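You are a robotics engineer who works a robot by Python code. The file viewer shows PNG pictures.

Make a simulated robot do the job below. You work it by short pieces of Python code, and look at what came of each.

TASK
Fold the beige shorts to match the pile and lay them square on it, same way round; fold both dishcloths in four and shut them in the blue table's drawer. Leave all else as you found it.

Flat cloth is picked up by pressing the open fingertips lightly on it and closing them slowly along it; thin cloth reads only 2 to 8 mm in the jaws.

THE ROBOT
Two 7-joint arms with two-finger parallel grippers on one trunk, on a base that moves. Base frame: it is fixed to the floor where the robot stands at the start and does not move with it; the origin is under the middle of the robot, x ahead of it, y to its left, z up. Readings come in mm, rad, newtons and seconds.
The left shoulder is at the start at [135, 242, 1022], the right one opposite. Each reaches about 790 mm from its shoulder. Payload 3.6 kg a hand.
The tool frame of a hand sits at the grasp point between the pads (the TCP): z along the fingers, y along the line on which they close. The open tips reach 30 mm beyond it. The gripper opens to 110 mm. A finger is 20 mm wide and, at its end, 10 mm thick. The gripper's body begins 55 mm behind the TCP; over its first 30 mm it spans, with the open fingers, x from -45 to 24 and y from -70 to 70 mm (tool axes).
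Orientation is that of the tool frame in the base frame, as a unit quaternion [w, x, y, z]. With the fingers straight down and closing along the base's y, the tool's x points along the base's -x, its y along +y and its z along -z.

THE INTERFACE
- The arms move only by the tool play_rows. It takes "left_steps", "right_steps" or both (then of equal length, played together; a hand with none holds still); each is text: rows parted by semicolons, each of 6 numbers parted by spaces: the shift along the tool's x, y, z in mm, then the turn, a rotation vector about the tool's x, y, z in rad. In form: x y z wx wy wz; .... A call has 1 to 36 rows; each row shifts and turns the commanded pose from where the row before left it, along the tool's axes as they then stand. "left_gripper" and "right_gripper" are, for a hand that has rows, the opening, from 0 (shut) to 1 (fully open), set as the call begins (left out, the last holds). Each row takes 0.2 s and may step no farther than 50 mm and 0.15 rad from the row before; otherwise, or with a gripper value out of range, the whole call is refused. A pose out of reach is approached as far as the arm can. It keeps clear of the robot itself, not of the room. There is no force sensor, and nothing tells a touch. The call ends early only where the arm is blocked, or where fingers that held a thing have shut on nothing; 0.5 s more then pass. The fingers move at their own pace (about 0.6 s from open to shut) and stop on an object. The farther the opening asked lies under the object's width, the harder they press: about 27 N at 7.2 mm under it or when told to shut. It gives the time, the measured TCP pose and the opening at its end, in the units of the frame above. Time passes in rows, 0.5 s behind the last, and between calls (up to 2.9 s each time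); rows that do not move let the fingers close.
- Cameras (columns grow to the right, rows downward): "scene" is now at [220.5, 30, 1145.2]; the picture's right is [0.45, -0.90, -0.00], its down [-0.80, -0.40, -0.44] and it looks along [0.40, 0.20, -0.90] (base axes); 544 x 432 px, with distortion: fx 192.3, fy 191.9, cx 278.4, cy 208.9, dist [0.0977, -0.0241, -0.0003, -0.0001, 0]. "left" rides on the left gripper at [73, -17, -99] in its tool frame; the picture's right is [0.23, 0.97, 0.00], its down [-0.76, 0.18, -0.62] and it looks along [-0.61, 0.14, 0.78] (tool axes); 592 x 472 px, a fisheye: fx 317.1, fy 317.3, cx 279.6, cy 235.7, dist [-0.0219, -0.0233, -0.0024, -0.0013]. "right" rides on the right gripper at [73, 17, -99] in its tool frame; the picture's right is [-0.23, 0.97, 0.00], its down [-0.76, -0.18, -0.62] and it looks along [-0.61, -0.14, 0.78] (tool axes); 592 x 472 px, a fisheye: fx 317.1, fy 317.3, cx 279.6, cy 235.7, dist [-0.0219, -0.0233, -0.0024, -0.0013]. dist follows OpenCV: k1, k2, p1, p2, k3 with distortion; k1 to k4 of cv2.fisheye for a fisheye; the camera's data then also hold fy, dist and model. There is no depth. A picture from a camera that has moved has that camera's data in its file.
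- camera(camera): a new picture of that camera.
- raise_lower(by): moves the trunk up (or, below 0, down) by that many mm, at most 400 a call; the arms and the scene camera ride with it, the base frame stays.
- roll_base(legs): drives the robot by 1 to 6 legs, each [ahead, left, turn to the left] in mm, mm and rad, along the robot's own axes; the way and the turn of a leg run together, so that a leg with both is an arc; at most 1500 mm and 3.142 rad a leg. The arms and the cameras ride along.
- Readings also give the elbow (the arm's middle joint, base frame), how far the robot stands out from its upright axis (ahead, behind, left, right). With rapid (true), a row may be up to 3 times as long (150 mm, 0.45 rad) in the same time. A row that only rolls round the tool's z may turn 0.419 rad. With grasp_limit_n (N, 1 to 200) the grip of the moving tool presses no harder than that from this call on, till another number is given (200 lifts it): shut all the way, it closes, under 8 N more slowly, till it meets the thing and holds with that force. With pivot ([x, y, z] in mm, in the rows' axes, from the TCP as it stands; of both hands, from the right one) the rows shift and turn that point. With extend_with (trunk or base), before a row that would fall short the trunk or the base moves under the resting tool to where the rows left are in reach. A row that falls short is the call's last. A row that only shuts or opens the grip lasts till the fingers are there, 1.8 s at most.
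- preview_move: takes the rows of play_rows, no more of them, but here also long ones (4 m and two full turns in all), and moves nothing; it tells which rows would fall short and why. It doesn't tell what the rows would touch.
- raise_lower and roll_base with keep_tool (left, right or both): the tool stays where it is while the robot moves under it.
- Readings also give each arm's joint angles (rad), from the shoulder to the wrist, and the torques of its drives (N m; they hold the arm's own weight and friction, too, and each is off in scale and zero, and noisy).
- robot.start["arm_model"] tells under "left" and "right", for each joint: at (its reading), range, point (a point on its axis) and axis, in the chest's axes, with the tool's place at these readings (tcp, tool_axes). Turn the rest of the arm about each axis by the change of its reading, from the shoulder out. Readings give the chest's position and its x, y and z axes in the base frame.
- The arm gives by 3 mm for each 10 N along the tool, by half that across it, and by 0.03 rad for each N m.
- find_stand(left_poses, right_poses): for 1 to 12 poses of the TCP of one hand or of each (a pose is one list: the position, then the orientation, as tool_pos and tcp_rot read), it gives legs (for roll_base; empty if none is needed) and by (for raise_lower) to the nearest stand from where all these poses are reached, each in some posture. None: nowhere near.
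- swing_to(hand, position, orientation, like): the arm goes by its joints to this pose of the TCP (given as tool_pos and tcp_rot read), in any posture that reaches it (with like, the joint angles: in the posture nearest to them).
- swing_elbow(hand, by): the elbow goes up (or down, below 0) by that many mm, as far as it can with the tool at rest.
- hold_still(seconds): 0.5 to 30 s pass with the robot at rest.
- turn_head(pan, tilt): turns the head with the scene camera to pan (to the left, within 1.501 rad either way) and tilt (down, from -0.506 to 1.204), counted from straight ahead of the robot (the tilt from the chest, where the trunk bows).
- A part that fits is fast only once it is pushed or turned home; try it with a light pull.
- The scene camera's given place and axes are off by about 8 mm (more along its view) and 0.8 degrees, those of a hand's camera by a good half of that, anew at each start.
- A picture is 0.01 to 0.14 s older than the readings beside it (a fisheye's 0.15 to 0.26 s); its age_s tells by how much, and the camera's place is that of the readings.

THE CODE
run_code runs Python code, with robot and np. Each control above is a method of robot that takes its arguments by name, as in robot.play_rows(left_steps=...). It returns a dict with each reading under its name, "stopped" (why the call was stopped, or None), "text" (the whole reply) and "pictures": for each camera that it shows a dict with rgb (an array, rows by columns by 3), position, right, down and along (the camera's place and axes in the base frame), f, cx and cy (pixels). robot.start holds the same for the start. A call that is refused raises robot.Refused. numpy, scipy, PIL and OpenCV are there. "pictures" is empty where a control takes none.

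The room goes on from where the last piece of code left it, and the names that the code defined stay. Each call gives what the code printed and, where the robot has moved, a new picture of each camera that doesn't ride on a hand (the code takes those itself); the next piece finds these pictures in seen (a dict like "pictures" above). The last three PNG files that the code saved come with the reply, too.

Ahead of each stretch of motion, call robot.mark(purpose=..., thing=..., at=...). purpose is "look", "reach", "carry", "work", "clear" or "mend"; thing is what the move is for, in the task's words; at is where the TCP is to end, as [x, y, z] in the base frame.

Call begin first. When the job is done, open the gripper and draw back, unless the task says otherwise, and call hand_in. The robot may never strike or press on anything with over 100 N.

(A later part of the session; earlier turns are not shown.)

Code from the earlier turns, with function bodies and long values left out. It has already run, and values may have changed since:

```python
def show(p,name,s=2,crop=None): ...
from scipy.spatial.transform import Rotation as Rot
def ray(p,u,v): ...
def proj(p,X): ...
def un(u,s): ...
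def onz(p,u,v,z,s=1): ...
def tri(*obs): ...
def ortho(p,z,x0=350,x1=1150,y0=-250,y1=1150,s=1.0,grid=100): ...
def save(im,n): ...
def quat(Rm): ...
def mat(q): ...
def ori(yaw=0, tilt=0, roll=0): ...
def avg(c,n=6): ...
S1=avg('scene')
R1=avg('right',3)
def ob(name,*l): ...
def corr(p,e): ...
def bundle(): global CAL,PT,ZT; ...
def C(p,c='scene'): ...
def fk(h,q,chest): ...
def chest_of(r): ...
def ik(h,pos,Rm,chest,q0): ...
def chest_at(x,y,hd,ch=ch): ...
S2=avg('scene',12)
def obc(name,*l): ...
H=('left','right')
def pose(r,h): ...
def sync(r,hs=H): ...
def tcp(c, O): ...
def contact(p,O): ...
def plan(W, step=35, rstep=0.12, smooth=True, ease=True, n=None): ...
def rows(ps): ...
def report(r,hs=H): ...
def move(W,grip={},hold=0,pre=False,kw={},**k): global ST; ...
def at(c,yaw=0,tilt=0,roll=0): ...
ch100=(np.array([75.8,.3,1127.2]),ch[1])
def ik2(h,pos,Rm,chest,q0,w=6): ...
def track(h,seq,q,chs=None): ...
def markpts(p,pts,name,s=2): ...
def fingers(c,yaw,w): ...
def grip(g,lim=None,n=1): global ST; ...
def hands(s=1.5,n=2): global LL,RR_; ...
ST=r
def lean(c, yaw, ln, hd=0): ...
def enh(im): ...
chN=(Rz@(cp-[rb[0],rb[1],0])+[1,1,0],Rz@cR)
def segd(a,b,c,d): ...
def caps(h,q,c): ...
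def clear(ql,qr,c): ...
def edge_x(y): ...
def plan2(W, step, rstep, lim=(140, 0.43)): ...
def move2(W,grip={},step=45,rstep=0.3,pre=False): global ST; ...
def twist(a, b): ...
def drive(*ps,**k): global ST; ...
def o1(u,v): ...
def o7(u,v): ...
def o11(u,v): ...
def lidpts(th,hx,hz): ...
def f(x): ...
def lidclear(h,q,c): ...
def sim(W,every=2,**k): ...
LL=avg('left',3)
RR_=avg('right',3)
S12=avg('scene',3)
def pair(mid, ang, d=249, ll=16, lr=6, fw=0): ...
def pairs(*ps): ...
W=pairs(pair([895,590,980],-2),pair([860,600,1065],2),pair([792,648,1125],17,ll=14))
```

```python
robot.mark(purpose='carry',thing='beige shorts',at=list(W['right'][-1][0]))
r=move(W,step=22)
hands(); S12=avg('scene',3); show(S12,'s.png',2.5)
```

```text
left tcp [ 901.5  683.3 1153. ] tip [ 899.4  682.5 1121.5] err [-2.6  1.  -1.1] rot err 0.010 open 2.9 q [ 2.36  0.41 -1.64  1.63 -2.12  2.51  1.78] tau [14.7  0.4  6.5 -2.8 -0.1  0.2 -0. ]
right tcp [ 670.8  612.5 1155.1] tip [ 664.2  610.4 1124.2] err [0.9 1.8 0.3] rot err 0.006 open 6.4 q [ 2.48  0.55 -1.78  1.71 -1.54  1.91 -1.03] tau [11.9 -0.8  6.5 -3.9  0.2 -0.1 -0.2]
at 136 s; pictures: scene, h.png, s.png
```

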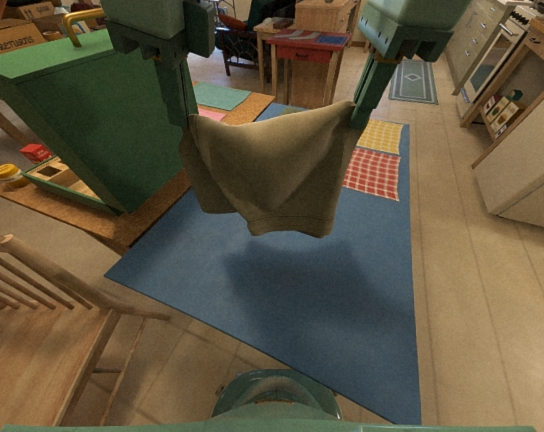

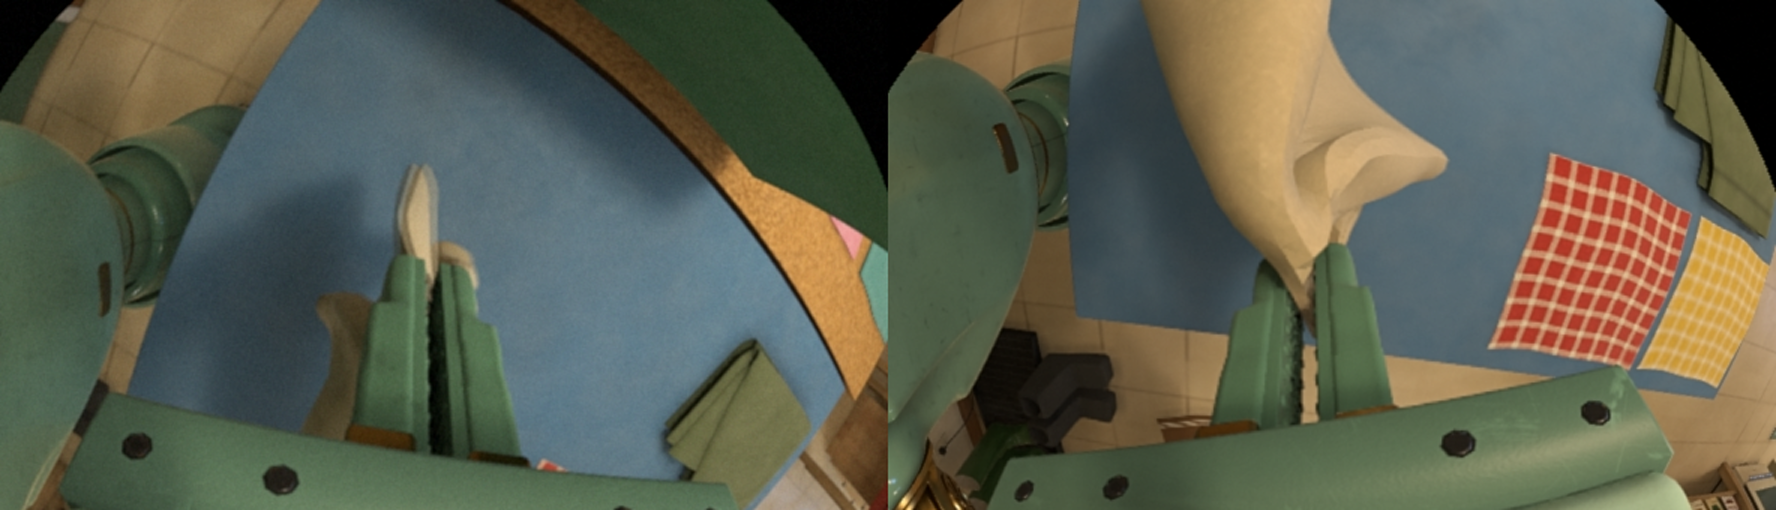

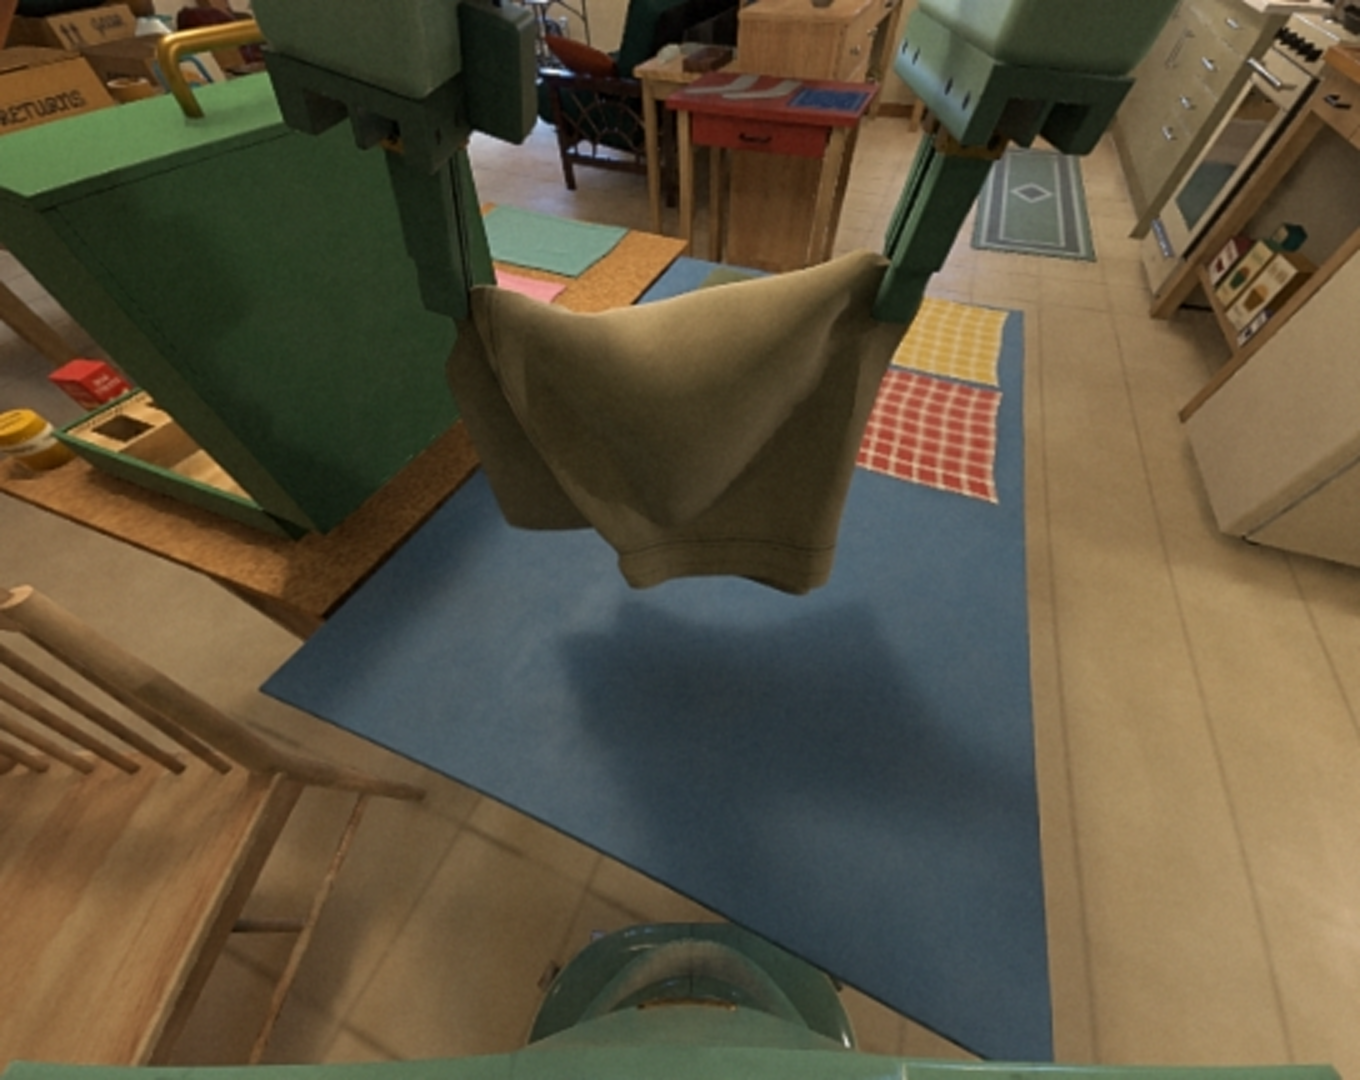

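```python
c12=C(S12); pl_,pr_=pose(ST,'left')[0],pose(ST,'right')[0]; u_=(pl_-pr_); u_[2]=0; u_/=np.linalg.norm(u_); n_=np.array([u_[1],-u_[0],0])
for uv in [(635,588),(720,577),(805,595),(515,527),(590,315),(885,255)]:
    o,d=ray(c12,un(uv[0],2.5),un(uv[1],2.5)); t=((pr_-o)@n_)/(d@n_); X=o+d*t; print(uv,'along',round((X-pr_)@u_),'z',round(X[2]))
for uv in [(690,922),(600,933),(545,975),(840,972),(530,1040),(855,1040)]:
    print(uv,[np.round(onz(C(S2),*uv,z,2.5)[:2]-[53.7,588.5]).tolist() for z in (80,250)])
print('leg',onz(C(S2),995,820,0,2.5),onz(C(S1),850,1010,0,2.5),onz(C(R1,'right'),550,105,0,2))
rb=np.array(ST['robot x, y, heading'])
for fw in (25,35):
    pp=pair([975,45,835],86,261,ll=10,lr=4,fw=fw)
    r=robot.find_stand(**{h+'_poses':[list(map(float,pp[h][0]))+list(map(float,quat(pp[h][1])))] for h in H})
    lg=r['legs']; print(fw,r['text'],rb[:2]+Rot.from_euler('z',rb[2]).as_matrix()[:2,:2]@lg[0][:2],rb[2]+sum(l[2] for l in lg))
for st in [(240,70,-0.06),(255,90,-0.06),(225,50,-0.06)]:
  for chs in (chN,ch100):
    c=chest_at(*st,ch=chs)
    for fw in (30,38):
        pp=pair([975,45,835],86,261,ll=10,lr=4,fw=fw)
        ql,el=ik2('left',*pp['left'],c,[1.67,0.2,-1.85,0.8,-2.1,1.06,2.0]); qr,er=ik2('right',*pp['right'],c,[1.63,0,-1.8,0.6,-2.1,1.07,-1.0])
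        print(st,fw,ql.round(2),round(el,1),qr.round(2),round(er,1))
```

```text
(635, 588) along 178 z 817
(720, 577) along 88 z 841
(805, 595) along -5 z 809
(515, 527) along 276 z 920
(590, 315) along 173 z 1119
(885, 255) along 15 z 1151
(690, 922) [[201.0, 11.0], [199.0, 9.0]]
(600, 933) [[189.0, 174.0], [188.0, 149.0]]
(545, 975) [[138.0, 262.0], [145.0, 224.0]]
(840, 972) [[138.0, -250.0], [145.0, -214.0]]
(530, 1040) [[65.0, 270.0], [82.0, 231.0]]
(855, 1040) [[61.0, -257.0], [79.0, -221.0]]
leg [428.433 -61.706   0.   ] [428.561 -80.898   0.   ] [425.594 -85.394   0.   ]
Traceback (most recent call last):
  File "code73", line 12, in <module>
    lg=r['legs']; print(fw,r['text'],rb[:2]+Rot.from_euler('z',rb[2]).as_matrix()[:2,:2]@lg[0][:2],rb[2]+sum(l[2] for l in lg))
                                                                                         ~~^^^
TypeError: 'NoneType' object is not subscriptable
at 136 s; pictures: scene
```

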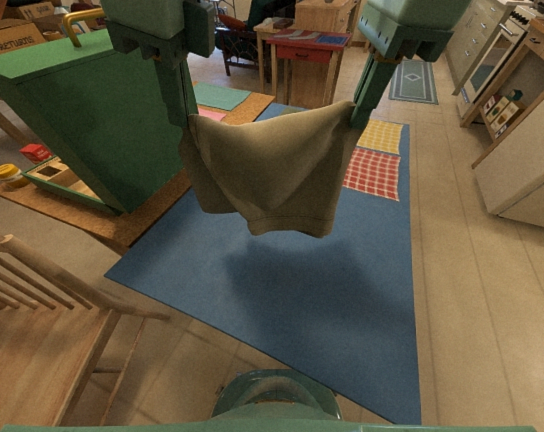

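```python
robot.mark(purpose='carry',thing='beige shorts',at=[650,190,1155])
r=drive((470,1185,-1.1),(195,1120,-0.45),(175,800,-0.06),(185,330,-0.06))
print(ST['left_opening'],ST['right_opening'])
S13=avg('scene',4); show(S13,'s.png',2.5)
rb=np.array(ST['robot x, y, heading'])
for fw in (25,35,45):
    pp=pair([975,45,835],86,261,ll=10,lr=4,fw=fw)
    r=robot.find_stand(**{h+'_poses':[list(map(float,pp[h][0]))+list(map(float,quat(pp[h][1])))] for h in H})
    lg=r['legs']; print(fw,r['text'])
    if lg: print(rb[:2]+Rot.from_euler('z',rb[2]).as_matrix()[:2,:2]@lg[0][:2],rb[2]+sum(l[2] for l in lg))
```

```text
legs [[-159.81, -117.66, 0.16], [-153.68, -243.12, 0.65], [61.76, -316.7, 0.39], [38.17, -468.55, 0.0]]
None [148.4, 335.7, -0.06] [217.5, 335.1, 1128.1] [520.0, 290.0, 400.0, 450.0] [509.0, 655.2, 1284.1] [435.1, -61.1, 1300.2]
3.1 5.9
25 legs: [[450.0, -675.0, 0.0], [0.0, 0.0, 0.524]]
by: 0.0
[ 557.115 -365.069] 0.464
35 legs: [[450.0, -675.0, 0.0], [0.0, 0.0, 0.524]]
by: 0.0
[ 557.115 -365.069] 0.464
45 legs: [[450.0, -675.0, 0.0], [0.0, 0.0, 0.524]]
by: 0.0
[ 557.115 -365.069] 0.464
at 147 s; pictures: scene, s.png
```

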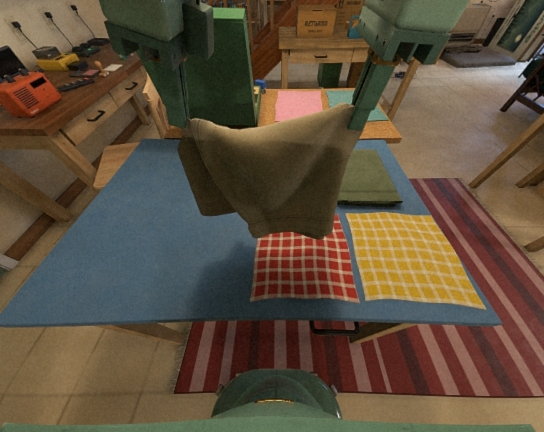

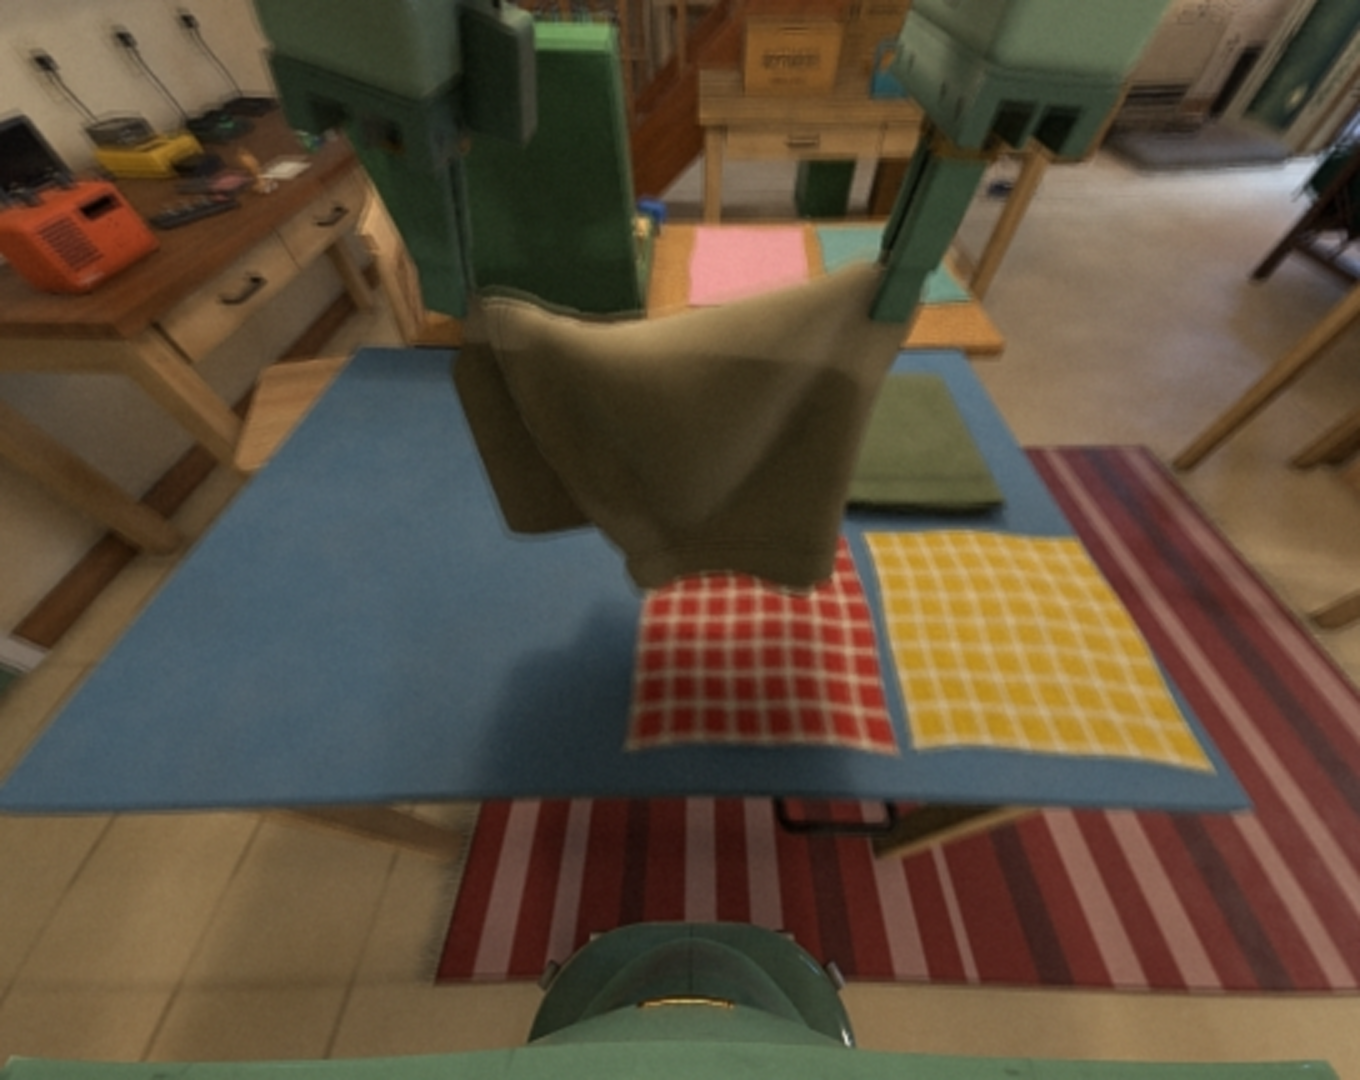

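```python
S13=avg('scene',4); c13=C(S13)
print('foot',[onz(c13,u,v,0,2.5).round() for u,v in[(876,845),(880,858)]],'handle',[onz(c13,u,v,700,2.5).round() for u,v in[(783,825),(892,828),(840,835)]],'edge',onz(c13,700,800,781,2.5).round(),onz(c13,1250,803,781,2.5).round())
for st in [(245,170,-0.13),(245,150,-0.13),(235,130,-0.13)]:
  for chs in (chN,ch100):
    c=chest_at(*st,ch=chs)
    for fw in (30,36,42):
        pp=pair([975,45,835],86,261,ll=4,lr=2,fw=fw)
        ql,el=ik2('left',*pp['left'],c,[1.67,0.2,-1.85,0.8,-2.1,1.06,2.0]); qr,er=ik2('right',*pp['right'],c,[1.63,0,-1.8,0.6,-2.1,1.07,-1.0])
        print(st,fw,ql.round(2),round(el,1),qr.round(2),round(er,1),clear(ql,qr,c))
```

```text
foot [array([449., -66.,   0.]), array([427., -68.,   0.])] handle [array([403., 234., 700.]), array([396., 130., 700.]), array([392., 181., 700.])] edge [414. 315. 781.] [ 397. -140.  781.]
(245, 170, -0.13) 30 [ 1.67  0.04 -1.87  0.69 -2.17  1.17  2.16] 0.1 [ 1.64  0.22 -1.76  0.73 -2.    1.01 -1.28] 0.0 (108, 'wrist', 'cam')
(245, 170, -0.13) 36 [ 1.69  0.1  -1.92  0.87 -2.31  1.1   2.39] 0.2 [ 1.66  0.3  -1.83  0.91 -2.11  0.88 -1.04] 0.1 (108, 'wrist', 'cam')
(245, 170, -0.13) 42 [ 1.69  0.14 -1.95  0.99 -2.48  1.08  2.59] 0.3 [ 1.68  0.35 -1.91  1.04 -2.27  0.77 -0.78] 0.1 (108, 'wrist', 'cam')
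(245, 170, -0.13) 30 [ 1.74  0.13 -1.9   0.93 -2.24  1.21  2.3 ] 0.1 [ 1.71  0.33 -1.81  0.97 -2.07  1.02 -1.12] 0.0 (108, 'wrist', 'cam')
(245, 170, -0.13) 36 [ 1.74  0.17 -1.93  1.06 -2.39  1.17  2.49] 0.2 [ 1.72  0.38 -1.88  1.11 -2.19  0.91 -0.9 ] 0.1 (108, 'wrist', 'cam')
(245, 170, -0.13) 42 [ 1.73  0.2  -1.94  1.16 -2.57  1.16  2.66] 0.4 [ 1.74  0.42 -1.95  1.21 -2.36  0.82 -0.65] 0.2 (108, 'wrist', 'cam')
(245, 150, -0.13) 30 [ 1.69  0.11 -1.88  0.78 -2.18  1.16  2.19] 0.1 [ 1.65  0.19 -1.78  0.73 -2.01  1.02 -1.24] 0.0 (108, 'wrist', 'cam')
(245, 150, -0.13) 36 [ 1.7   0.17 -1.92  0.94 -2.33  1.1   2.41] 0.2 [ 1.67  0.26 -1.85  0.91 -2.13  0.89 -1.  ] 0.1 (108, 'wrist', 'cam')
(245, 150, -0.13) 42 [ 1.69  0.21 -1.94  1.05 -2.51  1.08  2.6 ] 0.3 [ 1.69  0.31 -1.93  1.03 -2.29  0.79 -0.73] 0.1 (108, 'wrist', 'cam')
(245, 150, -0.13) 30 [ 1.75  0.19 -1.9   1.   -2.25  1.2   2.32] 0.1 [ 1.71  0.29 -1.82  0.97 -2.08  1.03 -1.08] 0.0 (108, 'wrist', 'cam')
(245, 150, -0.13) 36 [ 1.75  0.24 -1.92  1.12 -2.41  1.17  2.5 ] 0.2 [ 1.73  0.34 -1.89  1.1  -2.21  0.92 -0.86] 0.1 (108, 'wrist', 'cam')
(245, 150, -0.13) 42 [ 1.73  0.27 -1.94  1.21 -2.59  1.16  2.66] 0.4 [ 1.75  0.37 -1.97  1.2  -2.38  0.83 -0.61] 0.2 (108, 'wrist', 'cam')
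(235, 130, -0.13) 30 [ 1.68  0.14 -1.87  0.76 -2.16  1.14  2.14] 0.1 [ 1.63  0.08 -1.75  0.58 -1.99  1.03 -1.31] 0.0 (108, 'wrist', 'cam')
(235, 130, -0.13) 36 [ 1.69  0.2  -1.91  0.92 -2.3   1.07  2.37] 0.2 [ 1.65  0.18 -1.83  0.8  -2.1   0.9  -1.04] 0.0 (108, 'wrist', 'cam')
(235, 130, -0.13) 42 [ 1.69  0.24 -1.93  1.04 -2.49  1.04  2.56] 0.3 [ 1.67  0.23 -1.92  0.94 -2.25  0.79 -0.77] 0.1 (108, 'wrist', 'cam')
(235, 130, -0.13) 30 [ 1.74  0.23 -1.89  0.98 -2.23  1.18  2.27] 0.1 [ 1.7   0.21 -1.82  0.87 -2.06  1.04 -1.11] 0.0 (108, 'wrist', 'cam')
(235, 130, -0.13) 36 [ 1.74  0.27 -1.92  1.11 -2.39  1.13  2.46] 0.2 [ 1.72  0.27 -1.89  1.02 -2.18  0.92 -0.88] 0.1 (108, 'wrist', 'cam')
(235, 130, -0.13) 42 [ 1.73  0.31 -1.93  1.2  -2.57  1.12  2.63] 0.4 [ 1.74  0.3  -1.97  1.13 -2.35  0.83 -0.62] 0.1 (108, 'wrist', 'cam')
at 150 s; pictures: none, as the robot has not moved
```

```python
print('waist outer corner',tri((c12,635,588,2.5),(C(LL,'left'),318,297,1.5)),'hem corner',tri((c12,513,527,2.5),(C(LL,'left'),420,165,1.5)),pl_,pr_)
robot.mark(purpose='carry',thing='beige shorts',at=[680,-5,1155])
r=drive((238,163,-0.13))
r=robot.turn_head(pan=-0.05,tilt=0.95); ST=r; sync(ST); report(ST)
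S14=avg('scene',3); hands(); show(S14,'s.png',2.5)
```

```text
waist outer corner (array([812.2, 709. , 902. ]), [1.1, 1.1]) hem corner (array([942.3, 688.9, 911.3]), [0.3, 0.3]) [ 901.5  683.3 1153. ] [ 670.8  612.5 1155.1]
legs [[105.6, -163.46, -0.07]]
None [240.3, 167.4, -0.131] [289.1, 158.9, 1132.9] [520.0, 320.0, 400.0, 440.0] [630.0, 449.9, 1276.0] [508.9, -247.1, 1292.8]
left tcp [ 711.1  233.2 1150.8] tip [ 711.   231.  1119.3] err [0. 0. 0.] rot err 0.000 open 3.1 q [ 2.32  0.39 -1.67  1.56 -2.14  2.48  1.74] tau [15.4  0.9  6.6 -2.5 -0.2  0.1 -0. ]
right tcp [ 674.2   -9.8 1152.1] tip [ 673.3  -16.7 1121.3] err [0. 0. 0.] rot err 0.000 open 6.0 q [ 2.44  0.53 -1.81  1.65 -1.55  1.89 -1.08] tau [12.8 -0.4  7.  -3.5  0.1 -0.2 -0.1]
at 155 s; pictures: scene, h.png, s.png
```

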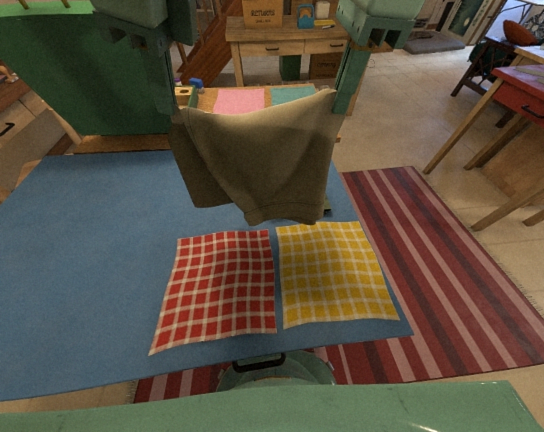

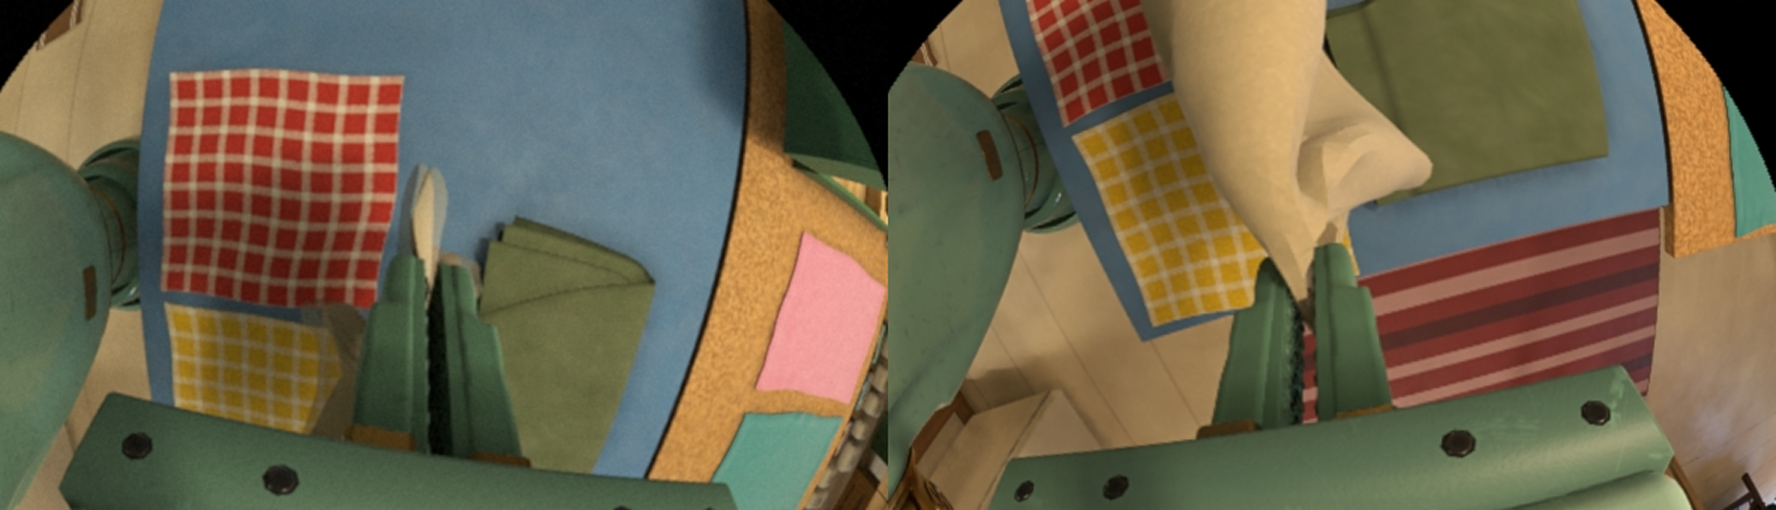

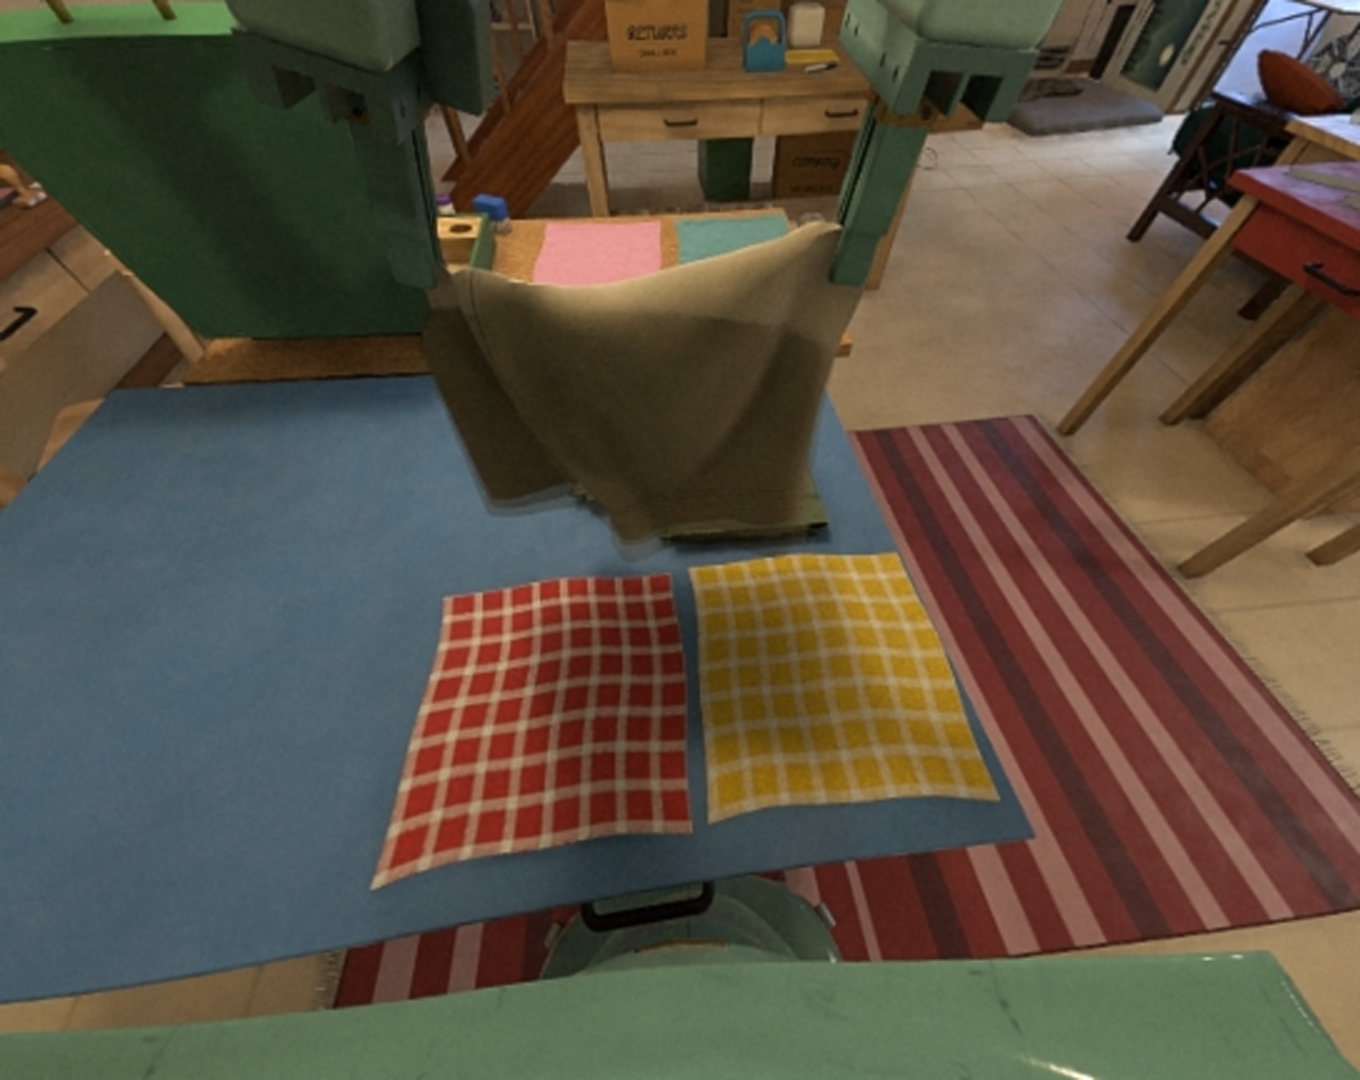

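```python
S14=avg('scene',4); LL=avg('left',3); RR_=avg('right',3)
show(S14,'s.png',5,(150,70,360,250))
k2=dict(x0=620,x1=1040,y0=-140,y1=280,s=2.2,grid=50)
save(np.hstack([ortho(C(LL,'left'),810,**k2),ortho(C(RR_,'right'),810,**k2)]),'a.png')
show(LL,'l.png',4,(150,80,400,300))
```

```text
at 157 s; pictures: s.png, a.png, l.png
```

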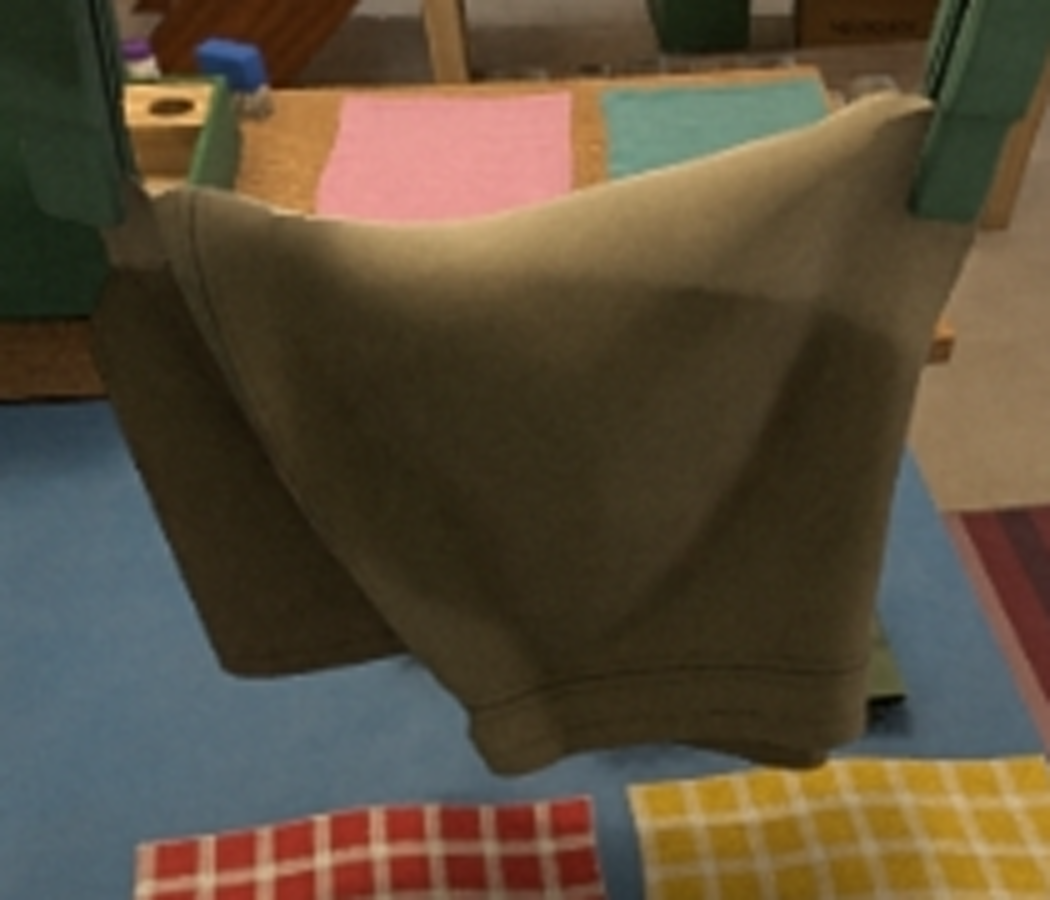

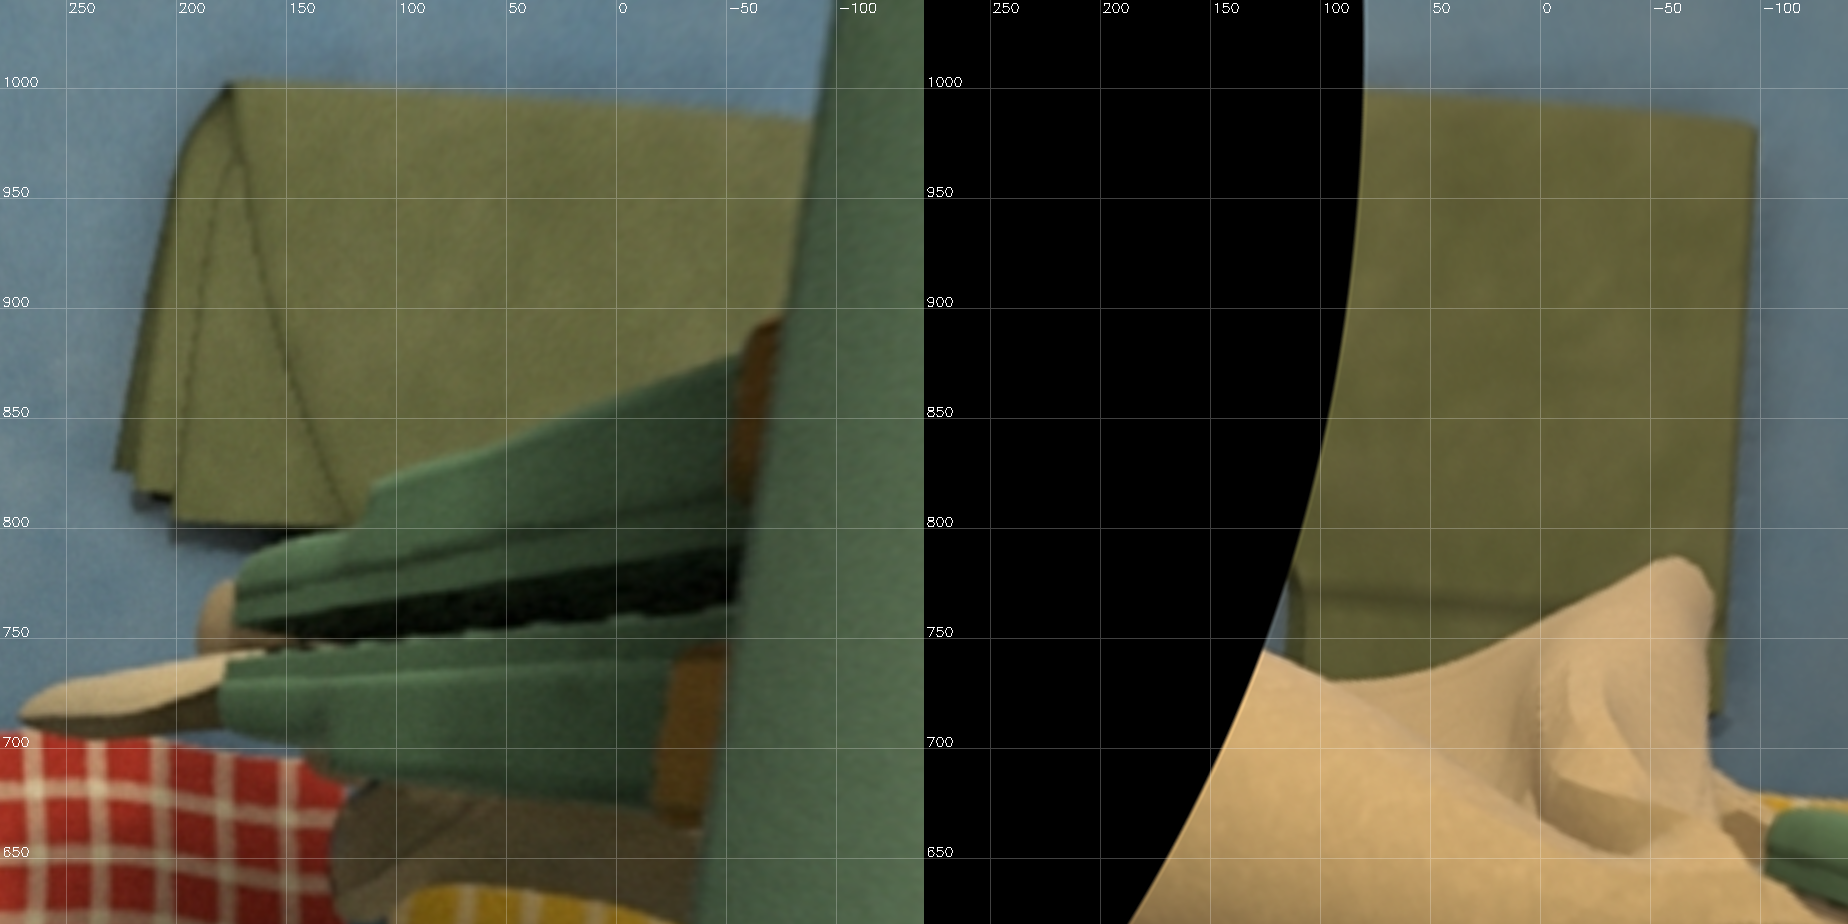

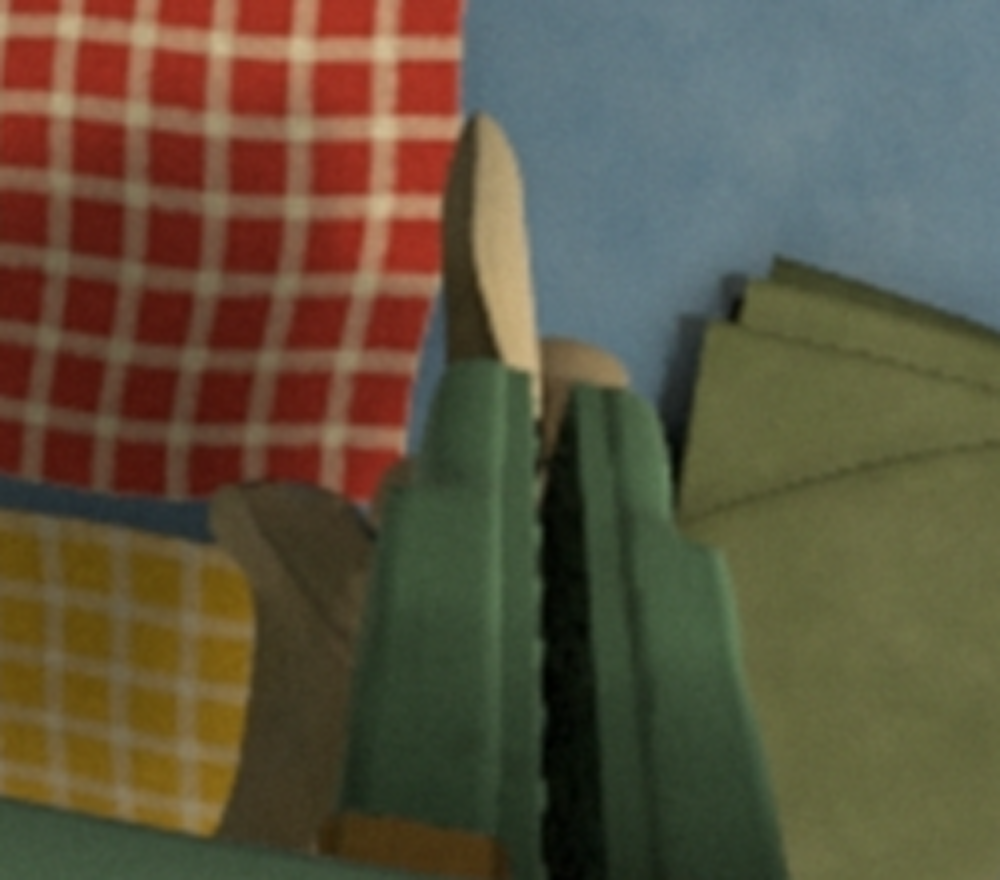

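```python
c14=C(S14)
print('waist corner',tri((c14,500+750,775+350,5),(C(LL,'left'),212+600,500+320,4)))
def mid(x,z): return [x,45+(975-x)*0.0735,z]
W=pairs(pair(mid(700,1112),85.8,258,ll=12,lr=4),pair(mid(712,1085),85.8,263,ll=10,lr=3))
move(W,pre=True,step=14)
robot.mark(purpose='carry',thing='beige shorts',at=list(W['right'][-1][0]))
r=move(W,step=14)
S14=avg('scene',2); hands(); show(S14,'s.png',5,(170,70,400,260))
```

```text
waist corner (array([637. , 156.3, 902.1]), [2.1, 2.1])
8 rows: every row is in reach
left tcp [ 721.   189.8 1115. ] tip [ 720.7  185.2 1083.7] err [-0.2 -0.5  0.5] rot err 0.001 open 3.2 q [ 2.17  0.31 -1.58  1.49 -2.15  2.4   1.91] tau [15.7  2.4  6.7 -1.6 -0.3  0.2  0. ]
right tcp [ 702.1  -68.3 1115.3] tip [ 701.6  -76.6 1084.8] err [-0.2  0.1  0.3] rot err 0.007 open 6.0 q [ 2.39  0.6  -1.91  1.6  -1.64  1.89 -1.31] tau [13.4 -0.9  6.4 -3.5 -0.3 -0.1 -0.1]
at 160 s; pictures: scene, h.png, s.png
```

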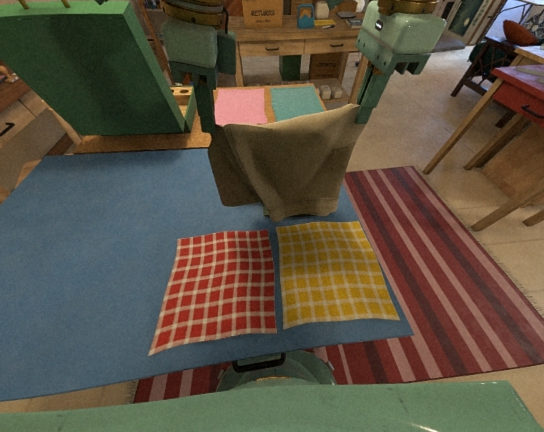

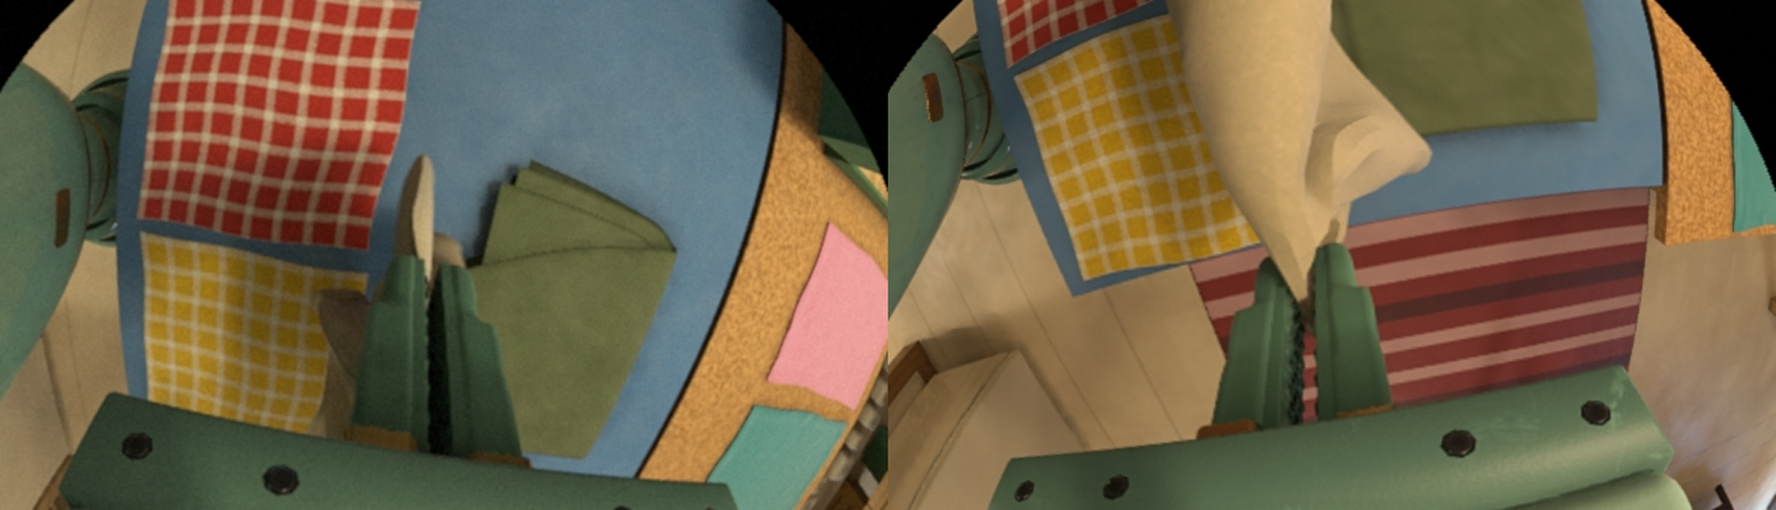

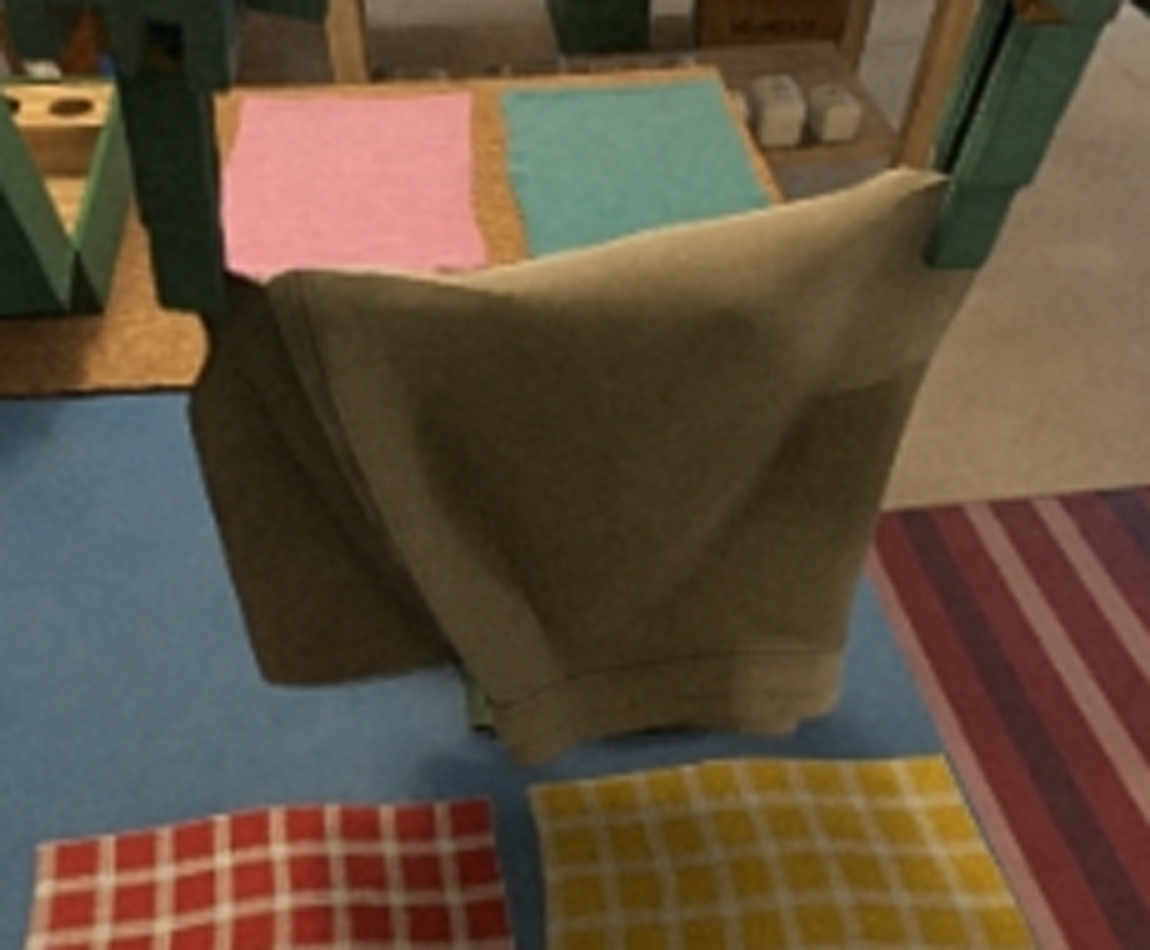

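```python
p=avg('scene',3)
show(p,'s.png',2)
hands(1,2)
print(ST['text'][:1500])
```

```text
time_s: 159.5
left_tool_pos: [721.0, 189.8, 1115.0]
left_tcp_rot: [-0.059, 0.73, 0.678, 0.064]
left_opening: 3.2
left_joint angles: [2.169, 0.312, -1.585, 1.492, -2.15, 2.396, 1.911]
left_joint torques: [15.72, 2.44, 6.68, -1.65, -0.3, 0.2, 0.0]
left_elbow: [651.1, 423.1, 1240.0]
right_tool_pos: [702.1, -68.3, 1115.3]
right_tcp_rot: [-0.017, 0.733, 0.679, 0.022]
right_opening: 6.0
right_joint angles: [2.386, 0.599, -1.908, 1.604, -1.635, 1.888, -1.306]
right_joint torques: [13.4, -0.88, 6.45, -3.53, -0.28, -0.09, -0.07]
right_elbow: [506.9, -268.9, 1272.0]
left joints allow a turn about the tool's z of: [5.061, -1.222]
right joints allow a turn about the tool's z of: [4.189, -1.745]
trunk travel left (down, up): [-241.0, 522.0]
robot x, y, heading: [240.1, 167.0, -0.131]
stands out: [550.0, 320.0, 370.0, 470.0]
chest position: [288.1, 157.9, 1133.0]
chest axes: [[0.9743, -0.1276, -0.1854], [0.1299, 0.9915, 0.0001], [0.1838, -0.0242, 0.9827]]
head pan, tilt: [-0.051, 0.949]
at 161 s; pictures: s.png, h.png
```

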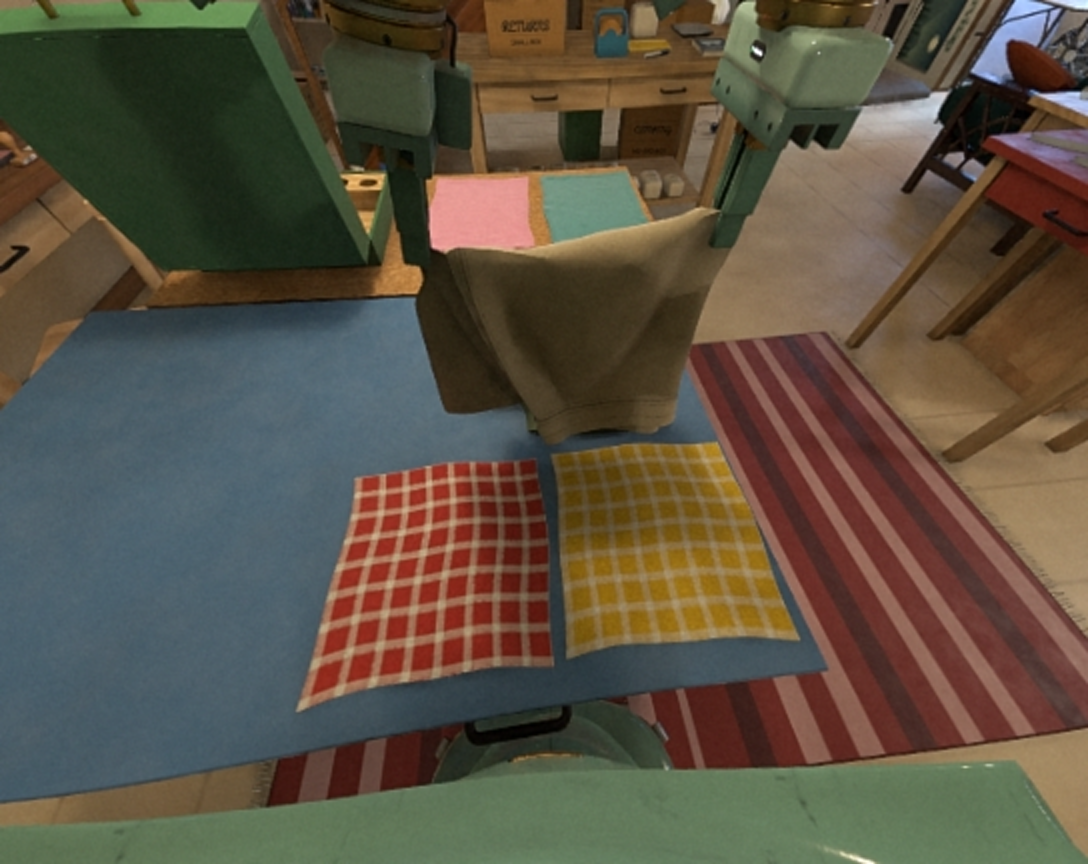

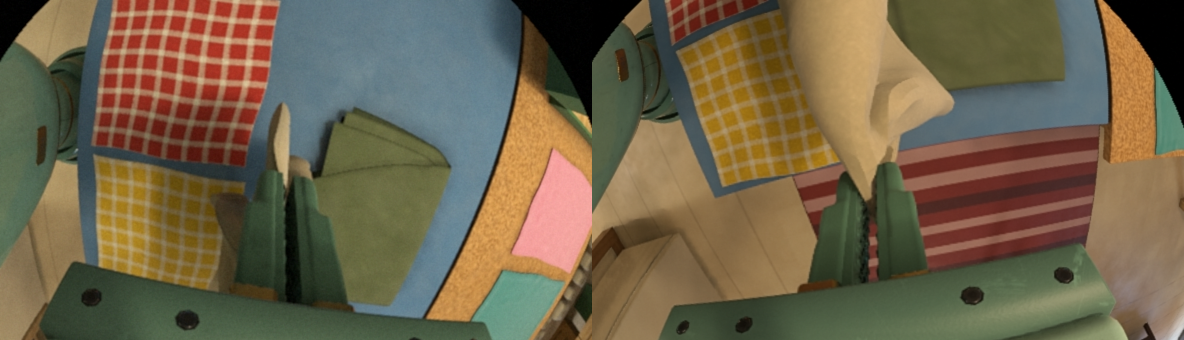

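```python
W=pairs(pair(mid(716,1066),85.8,263,ll=10,lr=3,fw=0),
        pair(mid(750,1026),85.8,263,ll=9,lr=3,fw=3),
        pair(mid(805,988),85.8,262,ll=8,lr=2,fw=7),
        pair(mid(890,918),85.8,262,ll=7,lr=2,fw=16))
W2=pairs(pair(mid(975,842),85.8,262,ll=6,lr=2,fw=30))
Wall={h:W[h]+W2[h] for h in H}
sim(Wall,step=22)
move(Wall,step=22,pre=True)
```

```text
0 [[722.0, 195.0, 1085.0], [702.0, -67.0, 1085.0]] lid (373, 'body') arms (96, 'wrist', 'cam') {'left': np.float64(0.0), 'right': np.float64(0.0)} [ 607.  424. 1287.]
2 [[728.0, 195.0, 1061.0], [709.0, -67.0, 1061.0]] lid (366, 'body') arms (96, 'wrist', 'cam') {'left': np.float64(0.0), 'right': np.float64(0.0)} [ 614.  425. 1275.]
4 [[756.0, 193.0, 1029.0], [737.0, -69.0, 1029.0]] lid (347, 'body') arms (98, 'wrist', 'cam') {'left': np.float64(0.0), 'right': np.float64(0.0)} [ 625.  423. 1253.]
6 [[789.0, 190.0, 1005.0], [770.0, -72.0, 1005.0]] lid (326, 'body') arms (98, 'wrist', 'cam') {'left': np.float64(0.0), 'right': np.float64(0.0)} [ 633.  416. 1233.]
8 [[823.0, 187.0, 981.0], [804.0, -74.0, 981.0]] lid (306, 'body') arms (98, 'wrist', 'cam') {'left': np.float64(0.0), 'right': np.float64(0.0)} [ 640.  406. 1214.]
10 [[856.0, 185.0, 955.0], [837.0, -76.0, 955.0]] lid (291, 'body') arms (99, 'wrist', 'cam') {'left': np.float64(0.0), 'right': np.float64(0.0)} [ 645.  395. 1194.]
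12 [[888.0, 183.0, 928.0], [868.0, -79.0, 928.0]] lid (276, 'body') arms (101, 'wrist', 'cam') {'left': np.float64(0.0), 'right': np.float64(0.0)} [ 648.  382. 1172.]
14 [[919.0, 180.0, 901.0], [900.0, -81.0, 901.0]] lid (265, 'body') arms (102, 'wrist', 'cam') {'left': np.float64(0.0), 'right': np.float64(0.0)} [ 650.  369. 1150.]
16 [[950.0, 178.0, 874.0], [931.0, -83.0, 874.0]] lid (253, 'cam') arms (103, 'wrist', 'cam') {'left': np.float64(0.1), 'right': np.float64(0.0)} [ 649.  352. 1126.]
18 [[978.0, 176.0, 848.0], [959.0, -85.0, 848.0]] lid (242, 'cam') arms (103, 'wrist', 'cam') {'left': np.float64(0.1), 'right': np.float64(0.0)} [ 643.  329. 1100.]
19 [[985.0, 176.0, 842.0], [965.0, -86.0, 842.0]] lid (239, 'cam') arms (104, 'wrist', 'cam') {'left': np.float64(0.1), 'right': np.float64(0.0)} [ 640.  321. 1092.]
19 rows: every row is in reach
at 161 s; pictures: scene
```

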